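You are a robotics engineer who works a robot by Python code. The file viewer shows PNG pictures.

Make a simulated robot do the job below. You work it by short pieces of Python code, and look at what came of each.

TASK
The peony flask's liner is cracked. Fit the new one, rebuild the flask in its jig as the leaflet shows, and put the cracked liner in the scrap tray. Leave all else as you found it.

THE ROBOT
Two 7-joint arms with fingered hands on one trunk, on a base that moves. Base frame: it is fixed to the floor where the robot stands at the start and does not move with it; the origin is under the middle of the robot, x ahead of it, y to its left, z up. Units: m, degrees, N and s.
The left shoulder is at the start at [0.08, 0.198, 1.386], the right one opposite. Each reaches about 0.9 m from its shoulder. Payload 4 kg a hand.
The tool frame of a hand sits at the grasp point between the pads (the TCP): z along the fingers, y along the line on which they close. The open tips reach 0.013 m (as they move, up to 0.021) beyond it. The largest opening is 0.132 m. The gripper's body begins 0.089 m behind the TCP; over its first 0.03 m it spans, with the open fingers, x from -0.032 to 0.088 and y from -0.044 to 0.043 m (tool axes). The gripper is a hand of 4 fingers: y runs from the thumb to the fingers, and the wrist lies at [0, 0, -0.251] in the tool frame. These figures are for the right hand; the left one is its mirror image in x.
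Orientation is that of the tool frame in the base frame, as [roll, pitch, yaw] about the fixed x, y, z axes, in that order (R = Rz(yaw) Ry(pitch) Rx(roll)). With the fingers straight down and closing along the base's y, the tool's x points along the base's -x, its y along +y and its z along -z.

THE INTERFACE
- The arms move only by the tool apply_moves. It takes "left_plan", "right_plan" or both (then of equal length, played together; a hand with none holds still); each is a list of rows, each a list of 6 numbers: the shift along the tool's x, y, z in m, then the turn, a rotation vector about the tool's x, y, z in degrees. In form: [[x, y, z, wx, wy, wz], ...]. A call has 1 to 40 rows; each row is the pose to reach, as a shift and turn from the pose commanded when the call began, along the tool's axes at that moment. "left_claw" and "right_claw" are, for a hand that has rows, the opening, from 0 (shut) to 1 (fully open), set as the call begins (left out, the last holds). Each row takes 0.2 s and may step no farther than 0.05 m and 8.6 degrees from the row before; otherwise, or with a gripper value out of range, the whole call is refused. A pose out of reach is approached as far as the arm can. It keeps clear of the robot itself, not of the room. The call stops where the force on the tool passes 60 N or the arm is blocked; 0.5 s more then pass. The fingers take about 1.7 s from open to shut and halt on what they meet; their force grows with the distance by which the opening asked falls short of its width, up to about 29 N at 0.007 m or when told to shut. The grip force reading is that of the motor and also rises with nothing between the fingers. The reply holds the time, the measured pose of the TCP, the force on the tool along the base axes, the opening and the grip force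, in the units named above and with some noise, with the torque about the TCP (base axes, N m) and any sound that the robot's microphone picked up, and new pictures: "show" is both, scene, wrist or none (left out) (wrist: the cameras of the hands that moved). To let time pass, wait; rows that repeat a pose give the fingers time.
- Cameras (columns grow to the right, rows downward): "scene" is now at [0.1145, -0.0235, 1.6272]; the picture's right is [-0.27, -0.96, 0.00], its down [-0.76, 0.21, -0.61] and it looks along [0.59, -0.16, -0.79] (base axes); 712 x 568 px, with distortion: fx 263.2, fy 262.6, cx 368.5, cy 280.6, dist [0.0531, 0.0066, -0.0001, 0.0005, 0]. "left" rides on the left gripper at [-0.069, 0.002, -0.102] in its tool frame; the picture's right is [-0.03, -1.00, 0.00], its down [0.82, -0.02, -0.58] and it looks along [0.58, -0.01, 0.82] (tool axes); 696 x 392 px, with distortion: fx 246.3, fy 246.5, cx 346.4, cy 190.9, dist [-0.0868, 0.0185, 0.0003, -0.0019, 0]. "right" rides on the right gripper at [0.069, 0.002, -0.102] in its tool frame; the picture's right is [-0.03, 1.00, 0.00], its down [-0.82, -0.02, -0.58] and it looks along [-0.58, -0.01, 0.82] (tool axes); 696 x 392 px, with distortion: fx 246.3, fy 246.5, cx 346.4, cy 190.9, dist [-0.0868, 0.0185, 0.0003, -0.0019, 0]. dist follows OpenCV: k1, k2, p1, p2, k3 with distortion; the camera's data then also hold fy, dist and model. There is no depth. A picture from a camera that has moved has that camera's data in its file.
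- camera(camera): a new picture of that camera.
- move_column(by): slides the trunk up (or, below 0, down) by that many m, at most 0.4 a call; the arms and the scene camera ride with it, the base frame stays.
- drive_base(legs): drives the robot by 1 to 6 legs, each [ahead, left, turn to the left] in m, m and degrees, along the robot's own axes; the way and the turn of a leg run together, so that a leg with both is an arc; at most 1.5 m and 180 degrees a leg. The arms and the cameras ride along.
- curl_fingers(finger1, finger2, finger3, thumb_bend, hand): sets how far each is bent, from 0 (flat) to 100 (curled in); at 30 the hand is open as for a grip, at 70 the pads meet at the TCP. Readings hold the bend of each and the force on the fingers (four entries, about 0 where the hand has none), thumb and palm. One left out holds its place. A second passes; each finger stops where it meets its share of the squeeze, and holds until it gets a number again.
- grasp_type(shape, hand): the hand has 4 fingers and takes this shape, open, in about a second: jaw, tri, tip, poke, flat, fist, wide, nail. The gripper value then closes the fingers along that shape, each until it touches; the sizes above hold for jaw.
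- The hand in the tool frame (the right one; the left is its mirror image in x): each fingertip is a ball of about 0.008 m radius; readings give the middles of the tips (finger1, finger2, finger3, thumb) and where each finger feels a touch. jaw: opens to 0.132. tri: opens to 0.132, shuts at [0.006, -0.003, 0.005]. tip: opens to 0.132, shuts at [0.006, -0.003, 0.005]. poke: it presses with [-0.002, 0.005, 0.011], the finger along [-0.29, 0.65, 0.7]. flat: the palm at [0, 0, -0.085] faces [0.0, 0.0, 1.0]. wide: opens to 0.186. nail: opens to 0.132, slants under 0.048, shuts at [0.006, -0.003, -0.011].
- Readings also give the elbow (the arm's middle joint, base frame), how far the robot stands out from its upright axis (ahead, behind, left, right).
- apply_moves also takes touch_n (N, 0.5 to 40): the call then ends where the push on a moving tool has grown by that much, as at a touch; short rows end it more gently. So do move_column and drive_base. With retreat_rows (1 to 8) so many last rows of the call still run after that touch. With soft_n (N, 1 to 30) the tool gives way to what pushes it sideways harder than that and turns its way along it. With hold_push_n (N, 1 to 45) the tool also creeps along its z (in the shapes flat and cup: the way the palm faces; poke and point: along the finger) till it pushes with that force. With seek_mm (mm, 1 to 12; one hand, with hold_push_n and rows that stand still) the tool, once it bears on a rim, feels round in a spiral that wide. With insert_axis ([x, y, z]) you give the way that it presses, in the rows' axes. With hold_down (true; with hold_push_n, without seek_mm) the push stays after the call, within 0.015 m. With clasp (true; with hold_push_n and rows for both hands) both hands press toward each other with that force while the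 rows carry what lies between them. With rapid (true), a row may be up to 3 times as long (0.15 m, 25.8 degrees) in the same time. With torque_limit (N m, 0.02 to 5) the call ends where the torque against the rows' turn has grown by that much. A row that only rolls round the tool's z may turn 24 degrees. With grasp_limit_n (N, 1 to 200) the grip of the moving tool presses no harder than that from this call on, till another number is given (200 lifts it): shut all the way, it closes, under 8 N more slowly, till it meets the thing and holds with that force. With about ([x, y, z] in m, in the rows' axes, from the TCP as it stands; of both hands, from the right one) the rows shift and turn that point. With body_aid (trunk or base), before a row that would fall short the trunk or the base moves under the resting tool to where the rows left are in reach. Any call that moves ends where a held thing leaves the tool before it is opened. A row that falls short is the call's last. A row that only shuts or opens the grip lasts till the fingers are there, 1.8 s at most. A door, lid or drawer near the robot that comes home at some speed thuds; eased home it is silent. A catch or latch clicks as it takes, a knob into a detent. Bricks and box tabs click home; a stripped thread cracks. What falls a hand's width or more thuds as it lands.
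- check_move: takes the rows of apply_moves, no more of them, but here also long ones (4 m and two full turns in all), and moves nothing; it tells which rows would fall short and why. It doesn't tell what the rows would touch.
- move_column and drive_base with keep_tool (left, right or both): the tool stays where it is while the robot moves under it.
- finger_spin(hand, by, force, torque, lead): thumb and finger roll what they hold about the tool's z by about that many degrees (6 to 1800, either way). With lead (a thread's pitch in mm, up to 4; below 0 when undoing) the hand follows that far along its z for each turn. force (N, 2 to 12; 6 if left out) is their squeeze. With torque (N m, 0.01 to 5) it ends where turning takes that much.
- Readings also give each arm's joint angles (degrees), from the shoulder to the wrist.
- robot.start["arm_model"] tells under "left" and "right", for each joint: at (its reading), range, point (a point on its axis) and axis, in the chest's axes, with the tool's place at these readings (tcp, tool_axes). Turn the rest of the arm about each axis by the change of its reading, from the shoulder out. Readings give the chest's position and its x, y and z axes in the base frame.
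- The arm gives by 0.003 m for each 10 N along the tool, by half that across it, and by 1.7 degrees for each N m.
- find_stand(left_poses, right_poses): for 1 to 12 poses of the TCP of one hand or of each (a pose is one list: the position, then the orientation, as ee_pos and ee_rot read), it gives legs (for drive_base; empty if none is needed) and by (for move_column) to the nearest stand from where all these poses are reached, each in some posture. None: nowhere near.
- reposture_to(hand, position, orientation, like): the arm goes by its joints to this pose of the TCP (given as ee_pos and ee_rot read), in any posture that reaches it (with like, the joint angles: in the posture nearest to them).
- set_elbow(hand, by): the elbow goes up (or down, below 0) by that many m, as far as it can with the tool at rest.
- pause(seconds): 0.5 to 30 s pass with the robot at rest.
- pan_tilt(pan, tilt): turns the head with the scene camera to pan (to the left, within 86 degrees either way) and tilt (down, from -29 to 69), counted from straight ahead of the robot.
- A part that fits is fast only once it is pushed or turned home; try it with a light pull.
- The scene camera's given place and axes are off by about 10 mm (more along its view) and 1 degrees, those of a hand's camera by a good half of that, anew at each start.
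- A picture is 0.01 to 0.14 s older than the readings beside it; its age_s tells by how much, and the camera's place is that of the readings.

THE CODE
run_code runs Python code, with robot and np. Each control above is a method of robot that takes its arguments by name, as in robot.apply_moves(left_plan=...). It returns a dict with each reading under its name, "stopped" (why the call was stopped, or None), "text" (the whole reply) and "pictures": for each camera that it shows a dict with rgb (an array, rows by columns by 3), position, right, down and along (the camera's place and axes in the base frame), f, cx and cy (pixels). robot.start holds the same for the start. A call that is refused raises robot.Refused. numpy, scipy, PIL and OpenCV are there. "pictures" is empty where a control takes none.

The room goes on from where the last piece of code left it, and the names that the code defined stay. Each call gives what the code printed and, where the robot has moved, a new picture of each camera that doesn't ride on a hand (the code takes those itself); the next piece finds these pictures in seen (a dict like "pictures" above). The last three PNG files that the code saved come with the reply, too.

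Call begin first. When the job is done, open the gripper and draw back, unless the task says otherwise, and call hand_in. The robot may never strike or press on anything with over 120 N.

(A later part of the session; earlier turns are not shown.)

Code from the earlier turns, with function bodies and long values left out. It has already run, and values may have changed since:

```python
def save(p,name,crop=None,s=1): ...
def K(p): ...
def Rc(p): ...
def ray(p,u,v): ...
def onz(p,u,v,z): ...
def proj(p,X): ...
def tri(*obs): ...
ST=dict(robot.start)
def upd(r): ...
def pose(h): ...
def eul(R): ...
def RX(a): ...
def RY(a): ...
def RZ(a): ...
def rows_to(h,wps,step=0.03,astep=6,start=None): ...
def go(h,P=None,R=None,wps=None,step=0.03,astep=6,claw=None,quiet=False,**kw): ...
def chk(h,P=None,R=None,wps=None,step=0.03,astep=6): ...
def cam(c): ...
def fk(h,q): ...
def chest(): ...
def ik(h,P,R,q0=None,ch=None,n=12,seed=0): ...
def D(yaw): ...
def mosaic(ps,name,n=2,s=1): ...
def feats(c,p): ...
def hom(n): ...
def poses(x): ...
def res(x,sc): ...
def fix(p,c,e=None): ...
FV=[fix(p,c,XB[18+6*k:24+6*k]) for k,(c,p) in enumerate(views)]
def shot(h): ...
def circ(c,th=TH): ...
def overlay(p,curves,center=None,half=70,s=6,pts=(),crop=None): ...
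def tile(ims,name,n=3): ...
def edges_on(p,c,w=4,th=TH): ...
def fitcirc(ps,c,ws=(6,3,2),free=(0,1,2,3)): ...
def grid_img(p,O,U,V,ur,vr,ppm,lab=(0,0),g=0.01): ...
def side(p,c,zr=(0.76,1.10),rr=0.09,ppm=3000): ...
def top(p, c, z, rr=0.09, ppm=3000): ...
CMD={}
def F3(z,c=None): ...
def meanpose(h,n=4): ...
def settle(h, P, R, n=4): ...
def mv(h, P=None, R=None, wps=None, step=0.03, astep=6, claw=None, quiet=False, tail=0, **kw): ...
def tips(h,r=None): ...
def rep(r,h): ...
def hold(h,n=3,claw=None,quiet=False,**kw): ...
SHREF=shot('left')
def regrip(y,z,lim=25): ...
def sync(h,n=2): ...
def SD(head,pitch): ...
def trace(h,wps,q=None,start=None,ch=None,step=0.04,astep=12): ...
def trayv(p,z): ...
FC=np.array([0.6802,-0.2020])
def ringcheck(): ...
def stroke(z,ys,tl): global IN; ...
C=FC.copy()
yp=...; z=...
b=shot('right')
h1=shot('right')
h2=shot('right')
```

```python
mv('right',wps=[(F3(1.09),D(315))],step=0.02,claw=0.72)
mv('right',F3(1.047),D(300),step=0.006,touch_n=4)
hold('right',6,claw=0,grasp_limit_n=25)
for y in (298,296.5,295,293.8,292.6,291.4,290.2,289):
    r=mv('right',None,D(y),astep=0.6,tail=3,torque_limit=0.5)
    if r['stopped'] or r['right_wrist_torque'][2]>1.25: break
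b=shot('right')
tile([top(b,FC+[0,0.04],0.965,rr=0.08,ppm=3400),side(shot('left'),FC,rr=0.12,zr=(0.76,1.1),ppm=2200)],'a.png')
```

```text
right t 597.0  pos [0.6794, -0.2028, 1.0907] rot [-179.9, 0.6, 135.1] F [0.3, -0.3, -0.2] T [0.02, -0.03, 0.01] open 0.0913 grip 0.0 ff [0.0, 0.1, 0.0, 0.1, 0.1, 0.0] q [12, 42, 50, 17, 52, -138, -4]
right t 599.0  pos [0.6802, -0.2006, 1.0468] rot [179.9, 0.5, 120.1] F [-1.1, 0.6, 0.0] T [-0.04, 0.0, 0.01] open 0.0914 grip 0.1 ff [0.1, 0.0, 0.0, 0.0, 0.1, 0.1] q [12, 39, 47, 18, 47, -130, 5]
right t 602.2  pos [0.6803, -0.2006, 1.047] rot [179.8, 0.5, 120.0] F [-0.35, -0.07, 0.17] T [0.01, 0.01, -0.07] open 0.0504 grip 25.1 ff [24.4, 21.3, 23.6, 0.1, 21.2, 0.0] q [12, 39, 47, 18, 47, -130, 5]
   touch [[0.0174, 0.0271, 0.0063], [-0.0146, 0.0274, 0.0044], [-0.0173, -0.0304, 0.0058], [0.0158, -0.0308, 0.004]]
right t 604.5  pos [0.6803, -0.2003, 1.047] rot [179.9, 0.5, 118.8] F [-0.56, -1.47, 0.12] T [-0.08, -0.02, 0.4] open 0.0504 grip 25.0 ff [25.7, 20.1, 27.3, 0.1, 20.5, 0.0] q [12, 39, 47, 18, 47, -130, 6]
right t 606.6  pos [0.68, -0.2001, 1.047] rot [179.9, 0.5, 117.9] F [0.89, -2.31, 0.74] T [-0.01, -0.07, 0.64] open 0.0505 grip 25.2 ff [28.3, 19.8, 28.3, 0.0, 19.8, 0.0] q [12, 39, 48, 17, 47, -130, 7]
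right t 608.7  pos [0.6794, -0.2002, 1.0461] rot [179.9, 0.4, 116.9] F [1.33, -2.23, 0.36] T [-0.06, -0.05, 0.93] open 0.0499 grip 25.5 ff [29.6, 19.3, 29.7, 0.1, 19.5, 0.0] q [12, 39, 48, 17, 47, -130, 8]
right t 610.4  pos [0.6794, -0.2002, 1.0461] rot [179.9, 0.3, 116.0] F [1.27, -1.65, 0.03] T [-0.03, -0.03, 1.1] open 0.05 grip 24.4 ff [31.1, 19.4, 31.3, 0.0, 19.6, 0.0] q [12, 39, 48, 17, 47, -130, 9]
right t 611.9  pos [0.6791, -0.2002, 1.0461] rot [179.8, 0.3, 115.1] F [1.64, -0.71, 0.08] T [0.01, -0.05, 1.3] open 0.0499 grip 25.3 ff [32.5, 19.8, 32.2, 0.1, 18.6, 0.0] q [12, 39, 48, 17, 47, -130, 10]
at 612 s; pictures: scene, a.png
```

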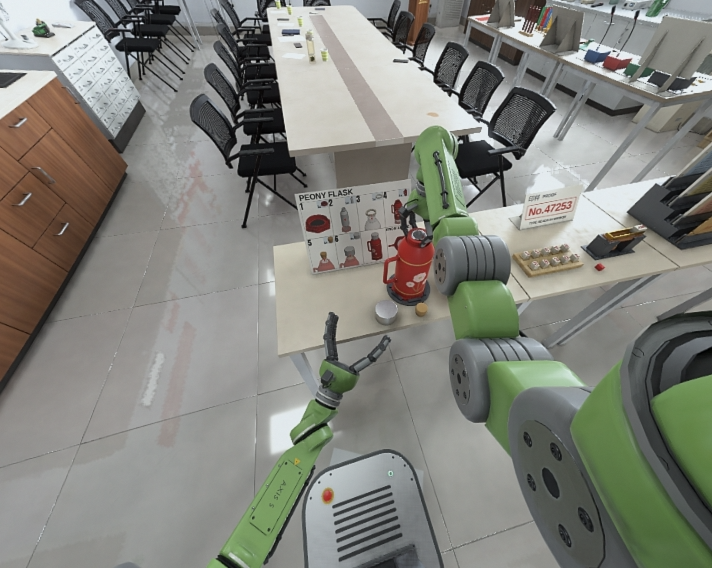

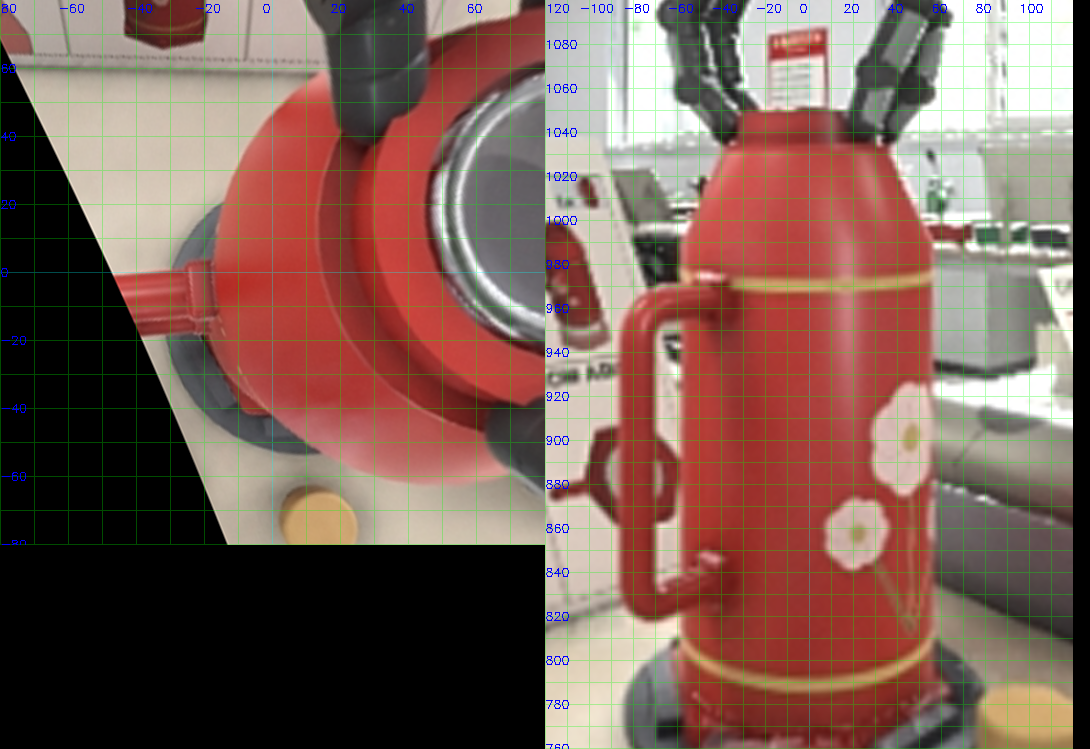

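```python
def unstroke(z,ys,tl=1.5,f0=0.0):
    global OUT
    yp=ys[0]
    for y in ys[1:]:
        d=y-yp;yp=y
        z+=0.004*d/360
        r=mv('right',F3(z,C),D(y),astep=4 if OUT>30 else 2,tail=2,torque_limit=tl)
        if r['stopped']:break
        OUT+=d
        z+=np.clip((r['right_mean force'][2]-f0)*0.0002,-0.0007,0.0007)
        print('   out',OUT,'z',round(z,4))
    return z
def rewind(z,ys):
    hold('right',4,claw=0.70,quiet=True)
    mv('right',wps=[(F3(z,C),D(y)) for y in ys],astep=15,quiet=True)
    hold('right',6,claw=0,grasp_limit_n=25,quiet=True)
mv('right',None,D(300),astep=1.5,tail=1)
OUT=0
z=unstroke(1.047,[300,310,330,385,440])
rewind(z,[340,240,160])
z=unstroke(z,[160,230,300,370,440])
rewind(z,[340,240])
z=unstroke(z,[240,320,400])
rewind(z,[300,200,160])
print(OUT,z)
tile([side(shot('left'),FC,rr=0.12,zr=(0.76,1.1),ppm=2200)],'a.png')
```

```text
right t 613.6  pos [0.6794, -0.2001, 1.0461] rot [179.8, 0.5, 119.8] F [1.8, -0.7, -0.7] T [0.15, -0.08, -0.14] open 0.05 grip 24.6 ff [30.9, 25.3, 26.0, 0.1, 22.4, 0.0] q [12, 39, 47, 19, 48, -132, 6]
right t 615.5  pos [0.6793, -0.2007, 1.0462] rot [179.7, 0.4, 128.8] F [1.53, 0.56, 0.19] T [-0.05, -0.02, -0.66] open 0.0502 grip 25.0 ff [28.6, 28.0, 25.6, 0.0, 24.5, 0.0] q [12, 39, 46, 20, 49, -132, -2]
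   out 10 z 1.0471
right t 618.4  pos [0.6792, -0.2003, 1.0464] rot [-179.8, 0.2, 149.7] F [-0.52, 0.71, 0.14] T [0.16, -0.06, -0.08] open 0.0502 grip 25.2 ff [30.0, 26.3, 25.5, 0.1, 25.2, 0.1] q [12, 40, 44, 23, 50, -135, -22]
   out 30 z 1.0474
right t 624.9  pos [0.6795, -0.2014, 1.047] rot [-179.9, 0.1, -155.0] F [-2.19, -0.6, 0.53] T [0.1, 0.1, -0.04] open 0.0501 grip 25.4 ff [30.7, 26.3, 26.0, 0.0, 27.6, 0.1] q [12, 40, 37, 32, 54, -140, -73]
   out 85 z 1.0481
right t 628.6  pos [0.6786, -0.201, 1.0487] rot [-179.9, -0.3, -100.0] F [-2.27, -1.1, 0.44] T [0.01, 0.25, -0.1] open 0.0501 grip 25.0 ff [29.9, 28.0, 25.5, 0.1, 27.1, 0.1] q [12, 43, 28, 41, 59, -147, -123]
   out 140 z 1.0488
right t 642.3  pos [0.6783, -0.2015, 1.0487] rot [179.5, 0.0, 49.9] F [-1.85, -1.38, 1.27] T [0.0, 0.1, -0.07] open 0.0483 grip 25.4 ff [21.4, 23.8, 23.9, 0.1, 23.6, 0.0] q [12, 40, 41, 28, 52, -137, 80]
   out 210 z 1.0498
right t 646.8  pos [0.6772, -0.2024, 1.0495] rot [-180.0, 0.2, 119.7] F [-0.37, -1.46, -0.11] T [-0.02, -0.05, -0.06] open 0.0482 grip 25.0 ff [21.9, 23.9, 23.0, 0.0, 24.2, 0.0] q [12, 42, 33, 37, 58, -145, 16]
   out 280 z 1.0506
right t 651.3  pos [0.6794, -0.2023, 1.0513] rot [-179.8, 0.0, -169.9] F [0.1, -1.38, 0.91] T [0.18, 0.07, -0.06] open 0.0487 grip 24.7 ff [24.0, 25.5, 22.9, 0.1, 26.4, 0.0] q [12, 46, 20, 49, 63, -152, -49]
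   out 350 z 1.0516
right t 655.8  pos [0.6802, -0.2016, 1.0519] rot [-179.9, -0.2, -100.2] F [-0.41, -1.9, 1.32] T [0.04, 0.2, -0.03] open 0.0487 grip 24.8 ff [24.7, 26.4, 22.5, 0.0, 26.4, 0.1] q [12, 50, 10, 56, 67, -156, -114]
   out 420 z 1.0526
right t 669.6  pos [0.6793, -0.202, 1.0535] rot [179.9, 0.3, 140.0] F [-1.16, 0.53, -0.01] T [-0.03, 0.0, -0.11] open 0.0487 grip 24.9 ff [24.7, 22.4, 22.8, 0.0, 22.2, 0.1] q [12, 43, 28, 42, 60, -147, -2]
   out 500 z 1.0535
right t 674.7  pos [0.6783, -0.2018, 1.0538] rot [-179.8, 0.0, -140.2] F [-1.85, -0.7, 1.1] T [0.06, 0.1, -0.06] open 0.0487 grip 25.0 ff [24.9, 24.0, 23.8, 0.0, 26.1, 0.0] q [12, 48, 16, 52, 66, -155, -76]
   out 580 z 1.0546
580 1.0546004444444443
at 684 s; pictures: scene, a.png
```

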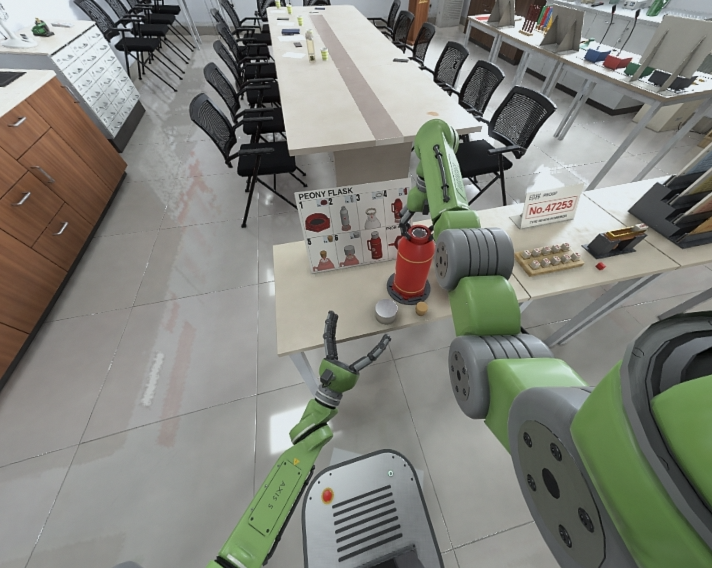

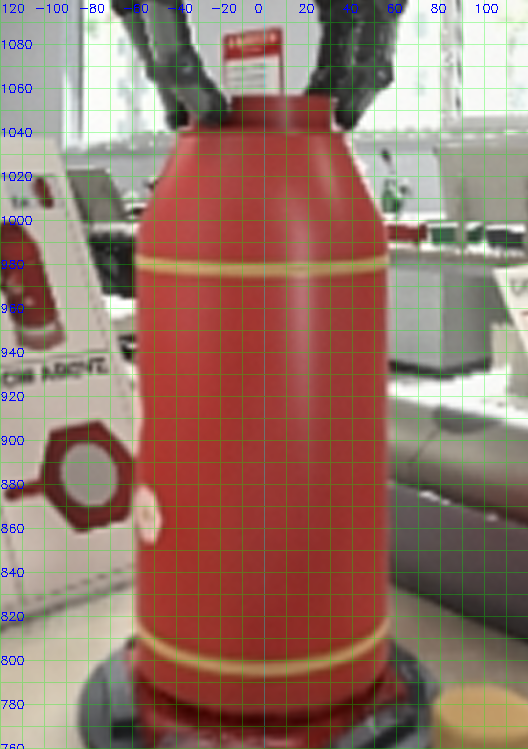

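```python
hold('right',4,claw=0.70,quiet=True)
mv('right',F3(1.052,C),tail=1)
hold('right',6,claw=0,grasp_limit_n=25)
z=unstroke(1.053,[160,220,270,290,300,310,325],f0=-4)
r=mv('right',F3(z+0.003,C),step=0.001,tail=3)
b=shot('right')
tile([top(b,FC+[0,0.04],0.976,rr=0.08,ppm=3400),side(shot('left'),FC,rr=0.12,zr=(0.76,1.1),ppm=2200)],'a.png')
```

```text
right t 687.1  pos [0.6794, -0.1998, 1.0519] rot [179.7, -0.2, -19.7] F [-0.3, 0.6, 0.1] T [0.0, -0.02, 0.0] open 0.0923 grip 0.1 ff [0.1, 0.0, 0.0, 0.0, 0.0, 0.0] q [12, 40, 50, 13, 46, -129, 144]
right t 690.5  pos [0.678, -0.201, 1.0513] rot [179.5, -0.2, -19.6] F [-0.1, -0.74, 1.03] T [-0.03, 0.11, 0.05] open 0.0512 grip 25.1 ff [22.1, 22.0, 21.1, 0.0, 20.0, 0.1] q [12, 40, 50, 12, 46, -129, 144]
   touch [[0.0142, 0.0358, 0.0139], [-0.0139, 0.0373, 0.0144], [-0.0143, -0.0338, 0.014], [0.0148, -0.0329, 0.0106]]
right t 694.2  pos [0.6792, -0.2025, 1.0531] rot [179.7, 0.2, 39.8] F [-1.43, -0.06, -0.11] T [-0.03, 0.0, -0.02] open 0.0509 grip 25.0 ff [22.2, 21.9, 21.8, 0.0, 21.4, 0.1] q [12, 40, 43, 25, 51, -137, 90]
   out 640 z 1.0544
right t 697.3  pos [0.6802, -0.2022, 1.0537] rot [179.9, 0.3, 90.1] F [-2.23, -0.88, 0.37] T [0.01, 0.11, -0.1] open 0.0509 grip 25.1 ff [21.9, 22.0, 22.3, 0.1, 22.5, 0.1] q [12, 42, 36, 33, 55, -142, 44]
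   out 690 z 1.0556
right t 699.1  pos [0.6781, -0.2023, 1.0542] rot [-180.0, 0.4, 110.0] F [-0.98, -0.59, -2.19] T [-0.02, -0.06, -0.07] open 0.0509 grip 25.0 ff [22.0, 22.0, 21.9, 0.1, 22.0, 0.1] q [12, 42, 33, 37, 58, -145, 26]
   out 710 z 1.0562
right t 700.1  pos [0.6778, -0.2027, 1.0542] rot [-179.9, 0.3, 119.9] F [-0.55, -0.26, -2.25] T [-0.01, -0.07, -0.06] open 0.0509 grip 25.5 ff [22.4, 22.0, 21.9, 0.0, 22.0, 0.0] q [12, 42, 32, 39, 58, -146, 17]
   out 720 z 1.0567
right t 701.2  pos [0.6781, -0.2035, 1.0555] rot [179.9, 0.1, 130.0] F [0.01, 0.2, -2.41] T [-0.02, -0.02, -0.03] open 0.0509 grip 24.4 ff [22.2, 21.8, 22.0, 0.0, 21.6, 0.0] q [12, 42, 30, 40, 59, -147, 8]
   out 730 z 1.0571
right t 702.5  pos [0.6793, -0.2025, 1.0554] rot [-180.0, 0.3, 145.0] F [-0.3, -0.01, -2.5] T [-0.05, -0.01, 0.01] open 0.0509 grip 24.8 ff [22.2, 21.8, 22.1, 0.1, 21.7, 0.0] q [12, 43, 29, 42, 61, -149, -6]
   out 745 z 1.0576
right t 704.0  pos [0.6792, -0.2024, 1.0602] rot [-180.0, 0.3, 145.0] F [0.09, -0.38, -2.41] T [-0.03, 0.0, 0.0] open 0.0509 grip 24.7 ff [22.1, 21.8, 22.1, 0.0, 21.7, 0.0] q [12, 43, 29, 41, 61, -149, -6]
at 704 s; pictures: scene, a.png
```

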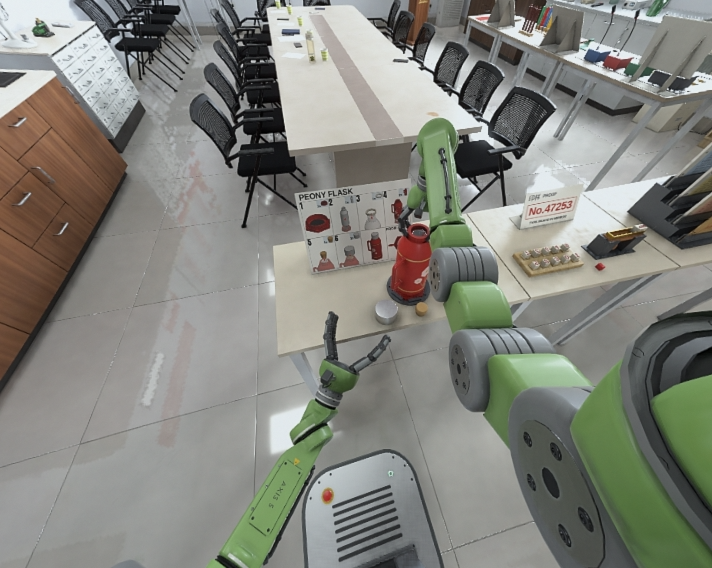

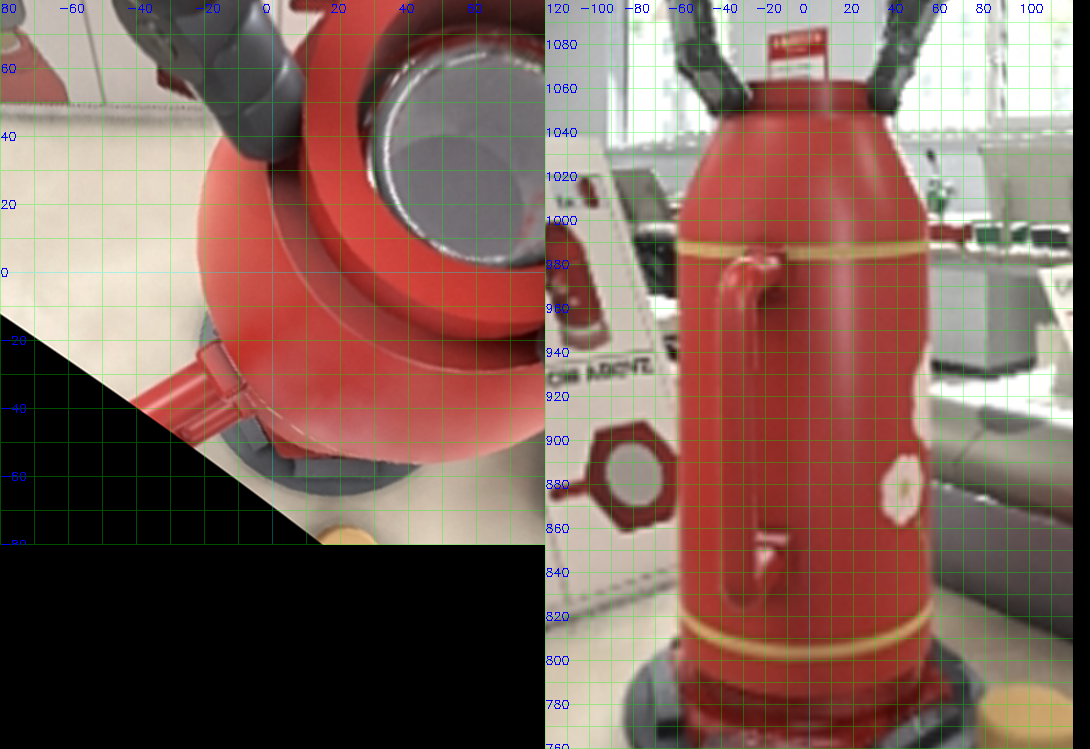

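```python
mv('right',None,D(297.5),astep=4,tail=1)
b=shot('right');ims=[top(b,FC+[0,0.04],0.978,rr=0.08,ppm=3400)]
r=mv('right',F3(1.050,C),step=0.001,touch_n=4)
z=CMD['right'][0][2]-0.001
mv('right',F3(z,C),D(297.5),tail=2)
IN=0
z=stroke(z,[297.5,280,250,200,150],0.5)
r=mv('right',F3(z+0.003,C),step=0.001,tail=3)
r=mv('right',F3(z,C),step=0.001,tail=1)
ims.append(side(shot('left'),FC,rr=0.12,zr=(0.76,1.1),ppm=2200))
tile(ims,'a.png')
```

```text
right t 705.9  pos [0.6788, -0.2022, 1.0606] rot [-180.0, 0.4, 117.5] F [0.8, -0.3, -2.5] T [0.0, 0.05, 0.01] open 0.0509 grip 24.8 ff [22.3, 21.7, 22.1, 0.0, 21.6, 0.0] q [12, 42, 33, 37, 58, -146, 20]
!! ["stopped in row 10 (right hand): the force on the tool changed by as much as was asked; the commanded pose now lies on the row's line, as far along as the tool got"]
right t 708.4 STOP pos [0.6807, -0.2023, 1.0547] rot [-180.0, 0.4, 117.5] F [-0.2, -0.5, 0.9] T [-0.01, -0.01, -0.01] open 0.0507 grip 25.7 ff [21.7, 21.6, 22.7, 0.0, 22.2, 0.0] q [12, 42, 32, 38, 58, -145, 18]
right t 709.0  pos [0.6796, -0.2008, 1.0542] rot [-180.0, 0.5, 117.5] F [-0.95, -1.82, 1.71] T [-0.02, -0.07, -0.01] open 0.0507 grip 24.6 ff [21.7, 21.7, 22.9, 0.0, 22.4, 0.0] q [12, 42, 32, 38, 58, -145, 18]
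right t 710.5  pos [0.6788, -0.2017, 1.0532] rot [179.5, 0.3, 100.2] F [-1.05, -1.89, 2.62] T [-0.08, 0.01, 0.05] open 0.0507 grip 24.8 ff [21.9, 21.6, 23.8, 0.0, 22.3, 0.0] q [12, 41, 36, 34, 56, -143, 34]
   in 17.5 z 1.0538
right t 712.6  pos [0.6792, -0.2012, 1.0528] rot [179.7, 0.2, 69.9] F [-1.76, -1.78, 2.81] T [-0.09, -0.05, 0.08] open 0.0507 grip 24.9 ff [22.2, 21.7, 23.9, 0.0, 22.3, 0.0] q [12, 40, 41, 27, 52, -138, 61]
   in 47.5 z 1.0539
right t 715.7  pos [0.6787, -0.2017, 1.0536] rot [179.8, 0.1, 20.4] F [-1.81, -0.36, 0.33] T [-0.26, 0.04, 0.01] open 0.0507 grip 24.8 ff [22.1, 21.9, 23.2, 0.0, 21.8, 0.0] q [12, 40, 47, 18, 48, -132, 106]
   in 97.5 z 1.0532
right t 718.9  pos [0.679, -0.2011, 1.0524] rot [179.7, 0.1, -29.9] F [0.81, -1.22, 0.32] T [-0.08, 0.0, 0.01] open 0.0507 grip 25.0 ff [22.6, 21.7, 22.2, 0.0, 21.9, 0.0] q [12, 40, 51, 12, 47, -130, 155]
   in 147.5 z 1.0525
right t 720.2  pos [0.6793, -0.2008, 1.0525] rot [179.7, 0.1, -29.9] F [0.04, -0.87, -5.32] T [-0.1, 0.04, 0.03] open 0.0507 grip 25.2 ff [22.5, 21.6, 22.0, 0.0, 21.7, 0.0] q [12, 40, 51, 12, 47, -130, 155]
right t 721.1  pos [0.6793, -0.2012, 1.0524] rot [179.8, 0.1, -29.9] F [0.9, -0.2, -1.7] T [-0.05, 0.07, 0.04] open 0.0507 grip 24.8 ff [22.3, 21.5, 22.4, 0.1, 22.0, 0.0] q [12, 40, 51, 12, 47, -130, 155]
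at 721 s; pictures: scene, a.png
```

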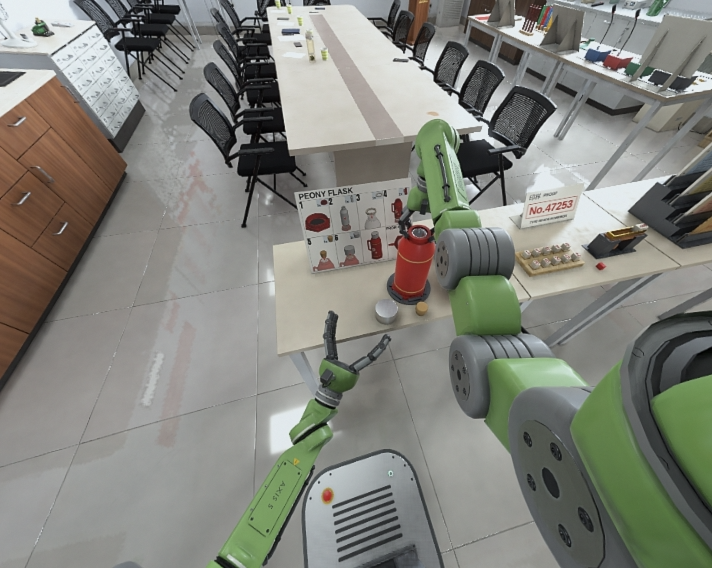

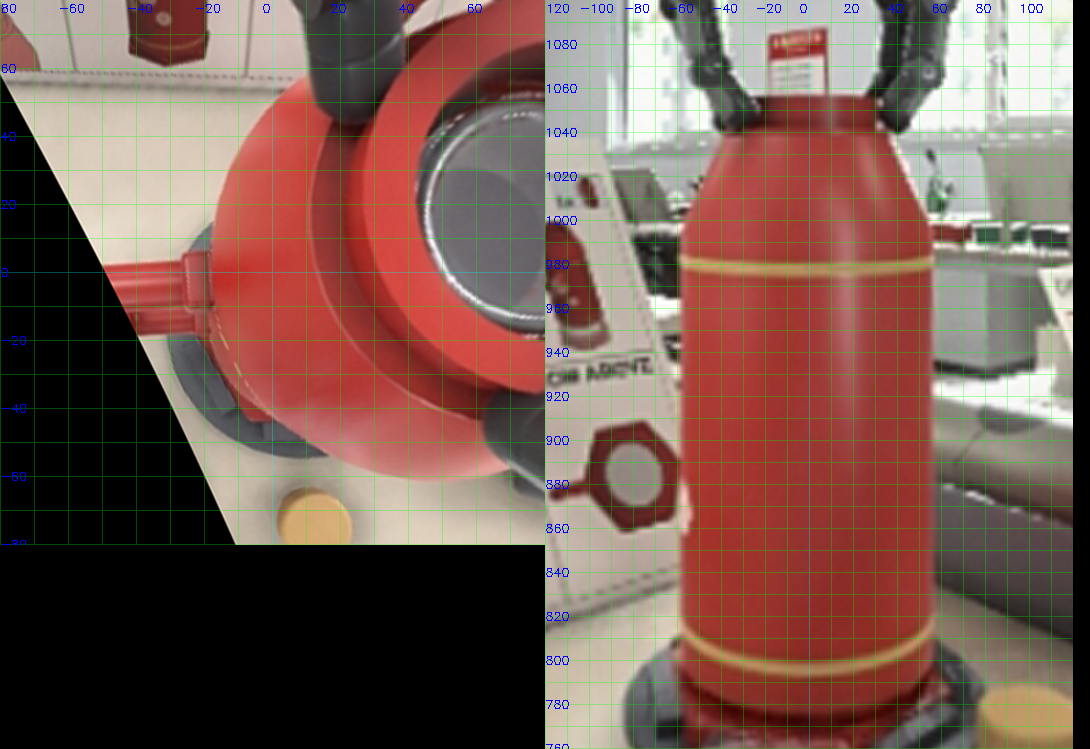

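```python
rewind(z,[240,340,440])
z=stroke(z,[440,370,300,225,150],0.5)
rewind(z,[240,340,400])
z=stroke(z,[400,335,270,200],0.4)
rewind(z,[290,380])
print('IN',IN)
yp=380
for y in (355,335,322,312,305,301,298,296,294.5,293,291.5,290):
    d=yp-y;yp=y;z-=0.004*d/360
    r=mv('right',F3(z,C),D(y),astep=1.5,tail=3,torque_limit=0.8)
    print('   in',IN+380-y)
    if r['stopped'] or r['right_wrist_torque'][2]>1.05: break
b=shot('right')
tile([top(b,FC+[0,0.04],0.965,rr=0.08,ppm=3400),side(shot('left'),FC,rr=0.12,zr=(0.76,1.1),ppm=2200)],'a.png')
```

```text
right t 734.8  pos [0.6802, -0.202, 1.0515] rot [-179.9, 0.3, -169.9] F [1.02, -2.44, 2.83] T [-0.05, -0.02, 0.06] open 0.0514 grip 25.0 ff [24.4, 23.6, 21.4, 0.1, 21.8, 0.0] q [12, 46, 19, 50, 64, -152, -48]
   in 217.5 z 1.0521
right t 739.2  pos [0.6798, -0.2024, 1.0503] rot [179.9, 0.2, 120.2] F [-0.02, -2.41, 1.11] T [-0.17, 0.03, 0.05] open 0.0516 grip 24.8 ff [24.1, 24.2, 22.0, 0.0, 21.9, 0.1] q [12, 43, 30, 39, 58, -146, 16]
   in 287.5 z 1.0513
right t 743.5  pos [0.6795, -0.2015, 1.0496] rot [179.6, 0.2, 45.3] F [-1.2, -1.8, 1.01] T [-0.11, 0.05, 0.08] open 0.0512 grip 25.0 ff [25.0, 25.4, 21.9, 0.0, 21.9, 0.0] q [12, 40, 41, 27, 52, -138, 85]
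   in 362.5 z 1.0505
right t 747.8  pos [0.6792, -0.2022, 1.0493] rot [179.7, 0.1, -29.7] F [-1.48, -1.44, 0.36] T [-0.04, 0.04, 0.04] open 0.0511 grip 25.0 ff [25.7, 25.1, 22.1, 0.0, 22.2, 0.1] q [12, 40, 50, 13, 46, -129, 154]
   in 437.5 z 1.0495
right t 760.3  pos [0.6808, -0.2008, 1.0483] rot [179.8, 0.4, 155.3] F [1.81, -1.35, 1.37] T [-0.13, -0.16, 0.12] open 0.0527 grip 25.1 ff [22.1, 22.5, 23.7, 0.0, 21.8, 0.1] q [12, 44, 24, 46, 62, -150, -15]
   in 502.5 z 1.0489
right t 764.2  pos [0.6796, -0.2021, 1.0473] rot [179.7, 0.2, 90.3] F [0.13, -2.89, 0.21] T [-0.22, -0.15, 0.07] open 0.0527 grip 25.6 ff [22.1, 23.1, 23.6, 0.0, 22.3, 0.0] q [12, 41, 34, 36, 56, -142, 43]
   in 567.5 z 1.048
right t 768.3  pos [0.6776, -0.2029, 1.0462] rot [179.6, 0.3, 20.0] F [-1.28, -2.12, 0.7] T [-0.25, 0.02, 0.03] open 0.0524 grip 24.5 ff [22.7, 23.3, 23.6, 0.1, 23.4, 0.0] q [12, 40, 43, 24, 50, -136, 109]
   in 637.5 z 1.0472
IN 637.5
right t 780.4  pos [0.6801, -0.2012, 1.046] rot [179.8, 0.4, 175.2] F [1.62, -0.92, 2.61] T [0.08, -0.12, 0.07] open 0.0529 grip 24.9 ff [21.4, 21.3, 22.6, 0.0, 21.4, 0.0] q [12, 45, 20, 48, 62, -150, -35]
   in 662.5
right t 783.9  pos [0.6795, -0.2007, 1.0464] rot [179.7, 0.3, 155.2] F [2.08, -0.78, 2.76] T [0.04, -0.15, 0.07] open 0.0527 grip 24.7 ff [21.3, 21.8, 22.7, 0.1, 21.9, 0.0] q [12, 44, 23, 46, 61, -149, -16]
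   in 682.5
right t 786.4  pos [0.6795, -0.201, 1.0463] rot [179.7, 0.4, 142.3] F [2.73, 0.03, 2.27] T [0.12, -0.23, 0.1] open 0.053 grip 25.5 ff [21.8, 22.1, 22.4, 0.0, 21.9, 0.1] q [12, 43, 26, 44, 60, -147, -5]
   in 695.5
right t 788.5  pos [0.6798, -0.2006, 1.0463] rot [179.8, 0.2, 132.5] F [1.47, -1.72, 0.41] T [-0.06, -0.24, 0.37] open 0.0529 grip 25.3 ff [21.8, 21.3, 24.4, 0.1, 21.9, 0.0] q [12, 43, 27, 43, 59, -147, 5]
   in 705.5
right t 790.2  pos [0.6795, -0.2005, 1.0463] rot [179.7, 0.3, 125.9] F [2.24, -2.69, 2.45] T [-0.08, -0.19, 0.56] open 0.0529 grip 25.1 ff [22.4, 21.6, 25.2, 0.1, 22.2, 0.0] q [12, 42, 28, 42, 58, -146, 10]
   in 712.5
right t 791.5  pos [0.6796, -0.2004, 1.0463] rot [179.7, 0.3, 122.1] F [1.88, -1.87, 2.43] T [-0.09, -0.25, 0.69] open 0.0529 grip 25.2 ff [22.6, 21.4, 25.6, 0.1, 21.9, 0.1] q [12, 42, 29, 41, 58, -145, 14]
   in 716.5
right t 792.8  pos [0.6793, -0.2009, 1.0462] rot [179.6, 0.3, 119.0] F [2.37, -1.09, 2.78] T [-0.02, -0.26, 0.68] open 0.0528 grip 25.0 ff [23.5, 21.6, 25.1, 0.1, 21.8, 0.1] q [12, 42, 30, 40, 58, -145, 17]
   in 719.5
right t 793.9  pos [0.6795, -0.2009, 1.0462] rot [179.7, 0.2, 117.3] F [2.43, -1.9, 2.42] T [-0.07, -0.29, 0.73] open 0.0528 grip 25.0 ff [23.1, 21.5, 25.6, 0.0, 21.4, 0.1] q [12, 42, 30, 40, 57, -145, 18]
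   in 721.5
right t 795.0  pos [0.6796, -0.2008, 1.0462] rot [179.7, 0.1, 115.8] F [1.8, -1.9, 1.13] T [-0.1, -0.27, 0.69] open 0.0528 grip 25.1 ff [22.8, 21.4, 25.6, 0.0, 21.2, 0.0] q [12, 42, 29, 41, 58, -145, 20]
   in 723.0
right t 796.3  pos [0.6793, -0.2009, 1.0462] rot [179.6, 0.3, 114.8] F [2.17, -1.66, 2.61] T [-0.02, -0.26, 1.09] open 0.0528 grip 25.4 ff [24.1, 21.5, 26.8, 0.0, 21.1, 0.0] q [12, 42, 29, 41, 58, -145, 21]
   in 724.5
at 796 s; pictures: scene, a.png
```

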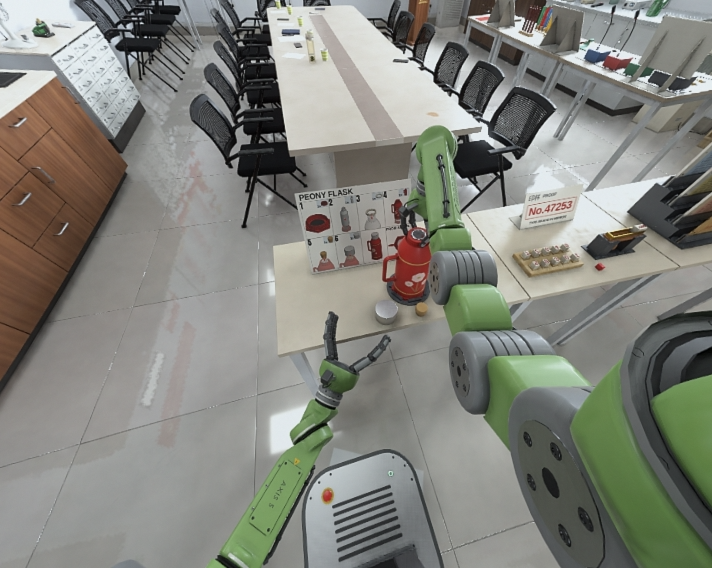

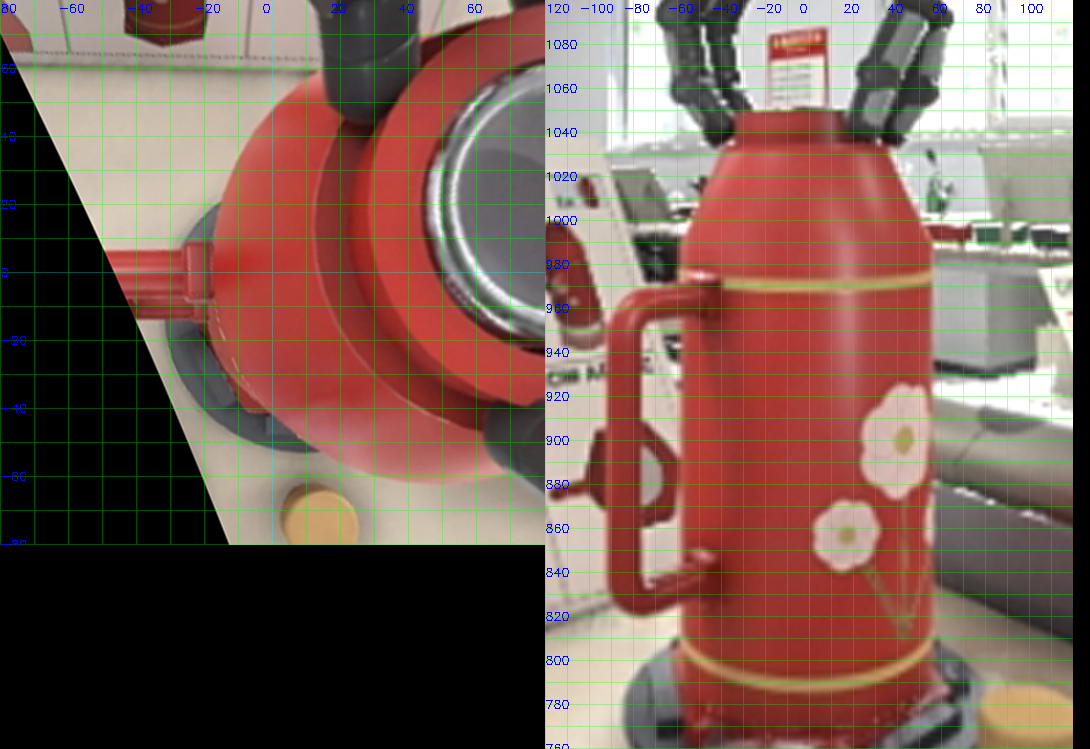

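```python
mv('right',None,D(295.7),tail=1)
hold('right',5,claw=0.72,quiet=True)
mv('right',F3(1.09),step=0.012)
b=shot('right');ims=[top(b,FC,1.047,rr=0.05,ppm=5000)]
CORK=np.array([0.563,-0.2048])
wp=[(F3(1.09,CORK),D(360)),(F3(0.92,CORK),None)]
c=chk('right',wps=wp+[(F3(0.812,CORK),None)],step=0.02)
if 'every row' in c['text']:
    mv('right',wps=wp,step=0.02,claw=0.42)
    r=mv('right',F3(0.86,CORK),step=0.005,touch_n=4,tail=1)
    b=shot('right');a=shot('left')
    ck=fitcirc([b],[*CORK,0.8205,0.0195],ws=(5,3,2),free=(0,1,3))
    ims+=[top(b,CORK,0.8205,rr=0.05,ppm=5000),side(a,CORK,rr=0.05,zr=(0.77,0.87),ppm=5000)]
tile(ims,'a.png')
```

```text
right t 796.9  pos [0.6796, -0.2011, 1.0461] rot [179.5, 0.3, 115.7] F [3.5, -1.5, 1.9] T [-0.03, -0.24, -0.11] open 0.0528 grip 25.1 ff [21.1, 22.4, 21.7, 0.0, 21.6, 0.0] q [12, 42, 29, 41, 58, -145, 20]
right t 799.9  pos [0.68, -0.2003, 1.0896] rot [-180.0, -0.1, 115.7] F [-0.2, 0.4, 0.4] T [0.02, -0.01, -0.01] open 0.0964 grip 0.1 ff [0.0, 0.0, 0.0, 0.0, 0.1, 0.0] q [12, 44, 36, 34, 63, -152, 26]
every row is in reach
right fingertips at the last pose, as now bent (base frame): [[0.545, -0.15, 0.806], [0.581, -0.15, 0.807], [0.581, -0.262, 0.807], [0.545, -0.262, 0.806]]
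right t 804.2  pos [0.5622, -0.2054, 0.9198] rot [-180.0, 0.1, -179.9] F [0.3, -0.4, -0.3] T [-0.01, 0.0, 0.02] open 0.0553 grip 0.1 ff [0.1, 0.0, 0.0, 0.0, 0.1, 0.0] q [16, 0, 59, 43, 46, -128, -60]
right t 807.2  pos [0.5615, -0.2038, 0.8586] rot [-180.0, 0.1, -179.9] F [0.0, -0.8, 1.2] T [0.01, -0.01, -0.02] open 0.0553 grip 0.1 ff [0.0, 0.1, 0.0, 0.0, 0.1, 0.0] q [16, 2, 49, 43, 39, -116, -67]
circle [ 0.5645 -0.2042  0.8205  0.0195] med 0.23899090149280364 72
at 807 s; pictures: scene, a.png
```

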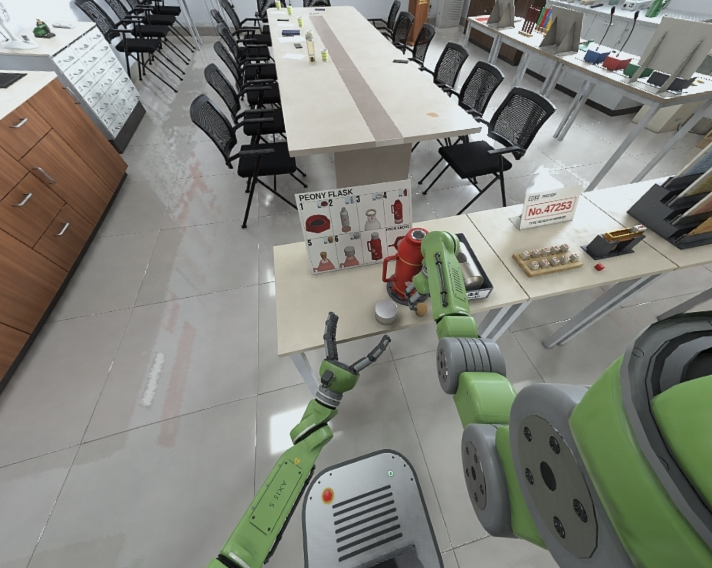

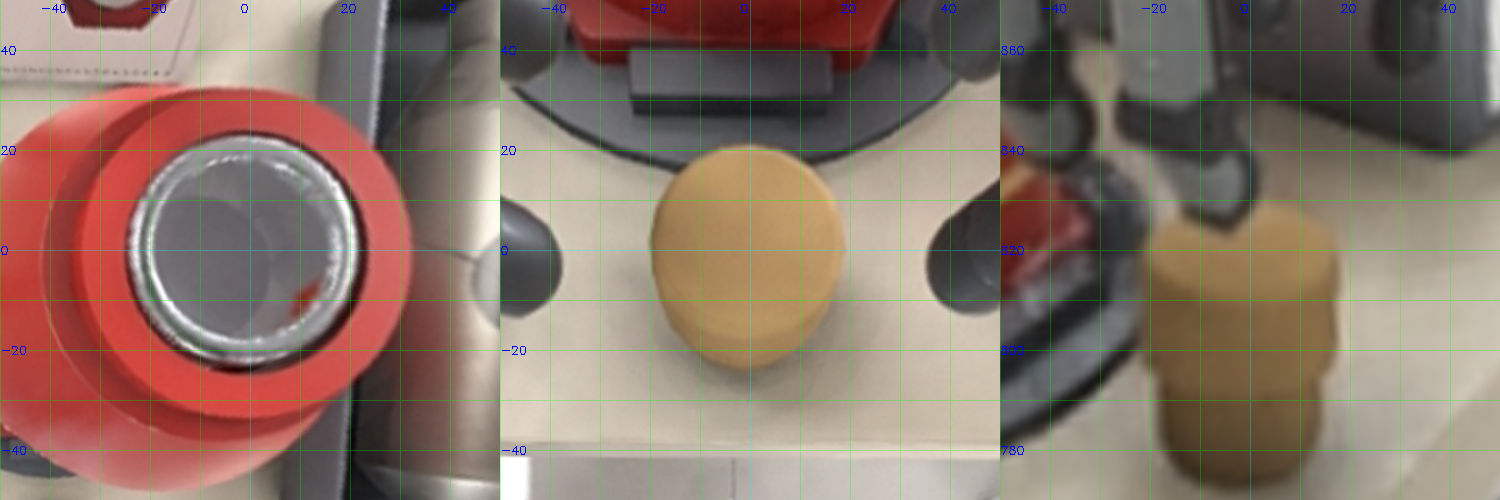

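```python
LM=np.array([0.6802,-0.2013])
CORK=ck[:2]+[0.0005,0]
r=mv('right',F3(0.8175,CORK),step=0.005,touch_n=3)
if not r['stopped']:
    hold('right',8,claw=0,grasp_limit_n=12)
    print(tips('right').mean(0))
    mv('right',F3(0.85,CORK),step=0.006)
    mv('right',wps=[(F3(1.11,CORK),None),(F3(1.11,LM),D(315)),(F3(1.092,LM),None)],step=0.02,tail=2)
    b=shot('right');a=shot('left');zt=ST['right_ee_pos'][2];print(tips('right').mean(0),ST['right_opening'])
    tile([top(b,LM,zt+0.004,rr=0.045,ppm=6000),top(b,LM,1.047,rr=0.045,ppm=6000),side(a,LM,rr=0.045,zr=(1.02,1.11),ppm=6000)],'a.png')
```

```text
right t 809.4  pos [0.5642, -0.2029, 0.8167] rot [-180.0, 0.2, -179.9] F [0.0, -0.6, 0.1] T [-0.01, -0.02, 0.0] open 0.0553 grip 0.0 ff [0.1, 0.0, 0.0, 0.1, 0.0, 0.0] q [15, 6, 42, 41, 34, -107, -71]
right t 812.7  pos [0.5642, -0.2029, 0.817] rot [-180.0, 0.2, -179.9] F [-0.03, 0.02, -0.08] T [-0.04, 0.01, -0.01] open 0.0185 grip 11.1 ff [8.4, 9.6, 7.3, 0.1, 9.8, 0.0] q [15, 6, 42, 41, 34, -107, -71]
   touch [[0.0155, 0.0122, 0.0069], [-0.0158, 0.0112, 0.0054], [-0.0151, -0.0111, 0.006], [0.0164, -0.0108, 0.0051]]
[ 0.5641 -0.2023  0.8125]
right t 814.3  pos [0.5649, -0.2045, 0.85] rot [-179.9, 0.2, -179.9] F [0.5, 0.8, -0.1] T [-0.01, 0.02, -0.01] open 0.0184 grip 12.2 ff [10.1, 11.8, 8.9, 0.1, 12.3, 0.0] q [16, 3, 48, 42, 38, -114, -68]
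right t 819.8  pos [0.6789, -0.1993, 1.0898] rot [-179.9, -0.1, 135.1] F [-0.04, -0.02, -0.37] T [0.01, -0.03, -0.04] open 0.0186 grip 11.9 ff [11.6, 14.3, 11.0, 0.1, 14.9, 0.1] q [12, 42, 50, 16, 53, -139, -4]
[ 0.6794 -0.1987  1.0861] 0.0186
at 820 s; pictures: scene, a.png
```

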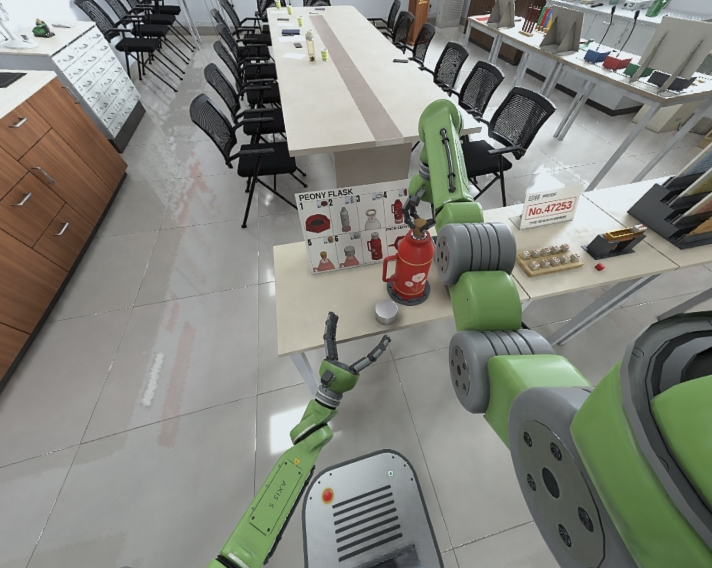

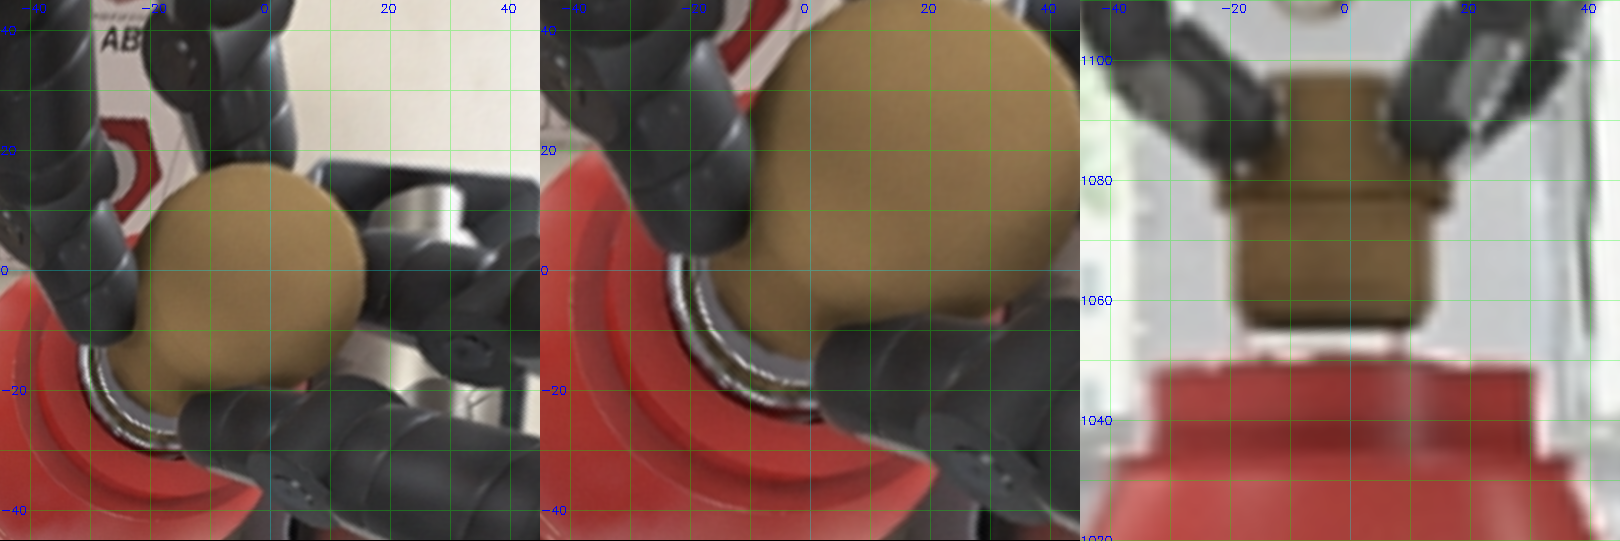

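```python
CK=LM+[0.0005,-0.0026]
mv('right',F3(1.090,CK),tail=2)
a=shot('left');ims=[side(a,LM,rr=0.045,zr=(1.02,1.11),ppm=6000)]
r=mv('right',F3(1.062,CK),step=0.001,touch_n=3)
r=hold('right',3)
a=shot('left');ims.append(side(a,LM,rr=0.045,zr=(1.02,1.11),ppm=6000))
tile(ims,'a.png')
```

```text
right t 820.9  pos [0.6798, -0.2044, 1.09] rot [180.0, -0.1, 135.1] F [-0.17, -0.18, -0.04] T [-0.01, -0.02, -0.01] open 0.0181 grip 12.2 ff [11.9, 14.2, 11.5, 0.0, 16.1, 0.1] q [13, 43, 49, 16, 53, -138, -5]
!! ["stopped in row 29 (right hand): the force on the tool changed by as much as was asked; the commanded pose now lies on the row's line, as far along as the tool got"]
right t 827.1 STOP pos [0.6812, -0.2048, 1.0662] rot [180.0, -0.1, 135.1] F [0.1, 1.0, 0.8] T [-0.03, -0.03, -0.01] open 0.0186 grip 11.7 ff [11.6, 14.9, 11.3, 0.0, 16.6, 0.0] q [13, 41, 47, 19, 50, -135, -7]
right t 828.2  pos [0.6792, -0.2026, 1.0651] rot [-179.9, -0.1, 135.1] F [0.05, 0.02, 0.57] T [0.01, 0.0, -0.01] open 0.0186 grip 11.9 ff [11.5, 14.8, 11.3, 0.1, 16.7, 0.0] q [13, 41, 47, 19, 50, -135, -7]
   touch [[0.0144, 0.0146, 0.0069], [-0.0159, 0.0129, 0.0062], [-0.0148, -0.0119, 0.0069], [0.015, -0.011, 0.0052]]
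at 828 s; pictures: scene, a.png
```

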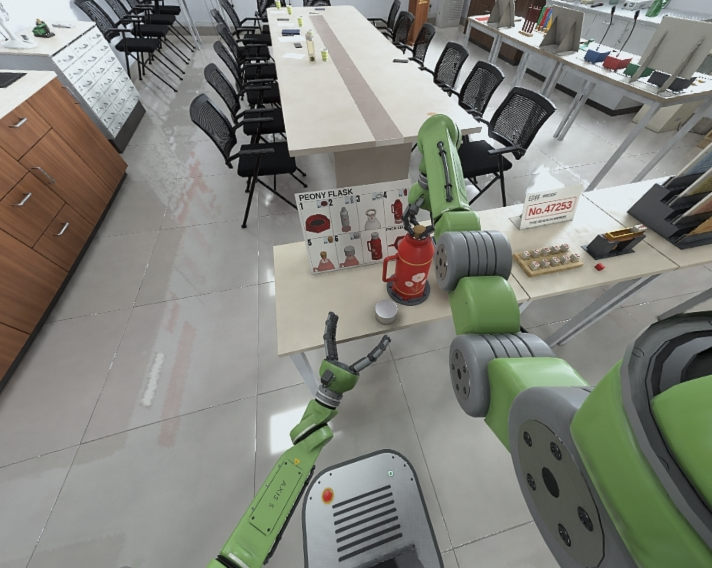

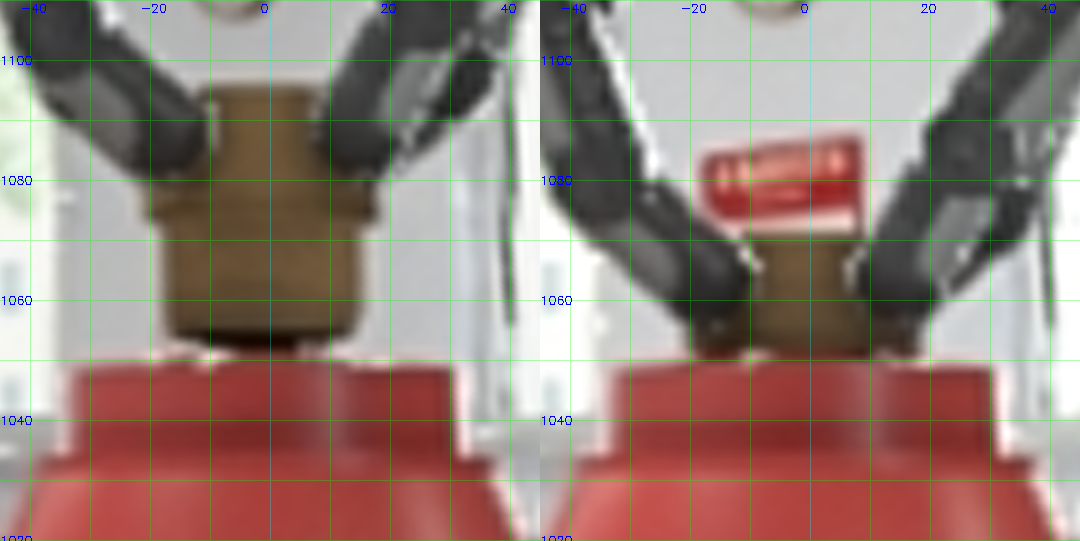

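```python
P=CMD['right'][0].copy()
r=mv('right',P-[0,0,0.003],step=0.001,tail=3)
r=mv('right',P,step=0.001,tail=1)
hold('right',6,claw=0.5)
mv('right',F3(1.12),step=0.012,tail=1)
b=shot('right');a=shot('left')
ims=[top(b,FC,1.069,rr=0.045,ppm=6000),side(a,LM,rr=0.045,zr=(1.02,1.11),ppm=6000)]
CUP=np.array([0.5805,-0.084])
wp=[(F3(1.11,CUP),D(360)),(F3(0.95,CUP),None)]
c=chk('right',wps=wp+[(F3(0.805,CUP),None)],step=0.02)
tile(ims,'a.png')
```

```text
right t 829.9  pos [0.6797, -0.2024, 1.0647] rot [179.8, 0.1, 135.2] F [-0.34, -0.4, 4.88] T [-0.02, -0.02, -0.01] open 0.0187 grip 12.2 ff [12.0, 14.8, 11.9, 0.0, 17.1, 0.1] q [12, 41, 47, 19, 50, -135, -7]
right t 831.2  pos [0.6789, -0.2021, 1.0649] rot [179.9, 0.0, 135.2] F [0.7, -1.1, 0.6] T [-0.01, -0.02, -0.01] open 0.0187 grip 12.4 ff [11.6, 14.8, 11.3, 0.0, 16.7, 0.0] q [12, 41, 47, 18, 50, -135, -7]
right t 833.7  pos [0.6789, -0.2021, 1.0648] rot [180.0, -0.1, 135.2] F [-0.08, -0.04, 0.09] T [-0.01, -0.01, -0.01] open 0.0642 grip 0.1 ff [0.0, 0.1, 0.0, 0.0, 0.1, 0.0] q [12, 41, 47, 18, 50, -135, -7]
   touch None
right t 835.2  pos [0.678, -0.2002, 1.119] rot [180.0, -0.1, 135.2] F [0.0, 0.3, 0.3] T [0.0, -0.03, 0.01] open 0.0643 grip 0.1 ff [0.0, 0.0, 0.0, 0.1, 0.0, 0.1] q [12, 45, 53, 12, 55, -141, -2]
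every row is in reach
right fingertips at the last pose, as now bent (base frame): [[0.564, -0.044, 0.799], [0.6, -0.043, 0.799], [0.6, -0.124, 0.8], [0.564, -0.124, 0.799]]
at 835 s; pictures: scene, a.png
```

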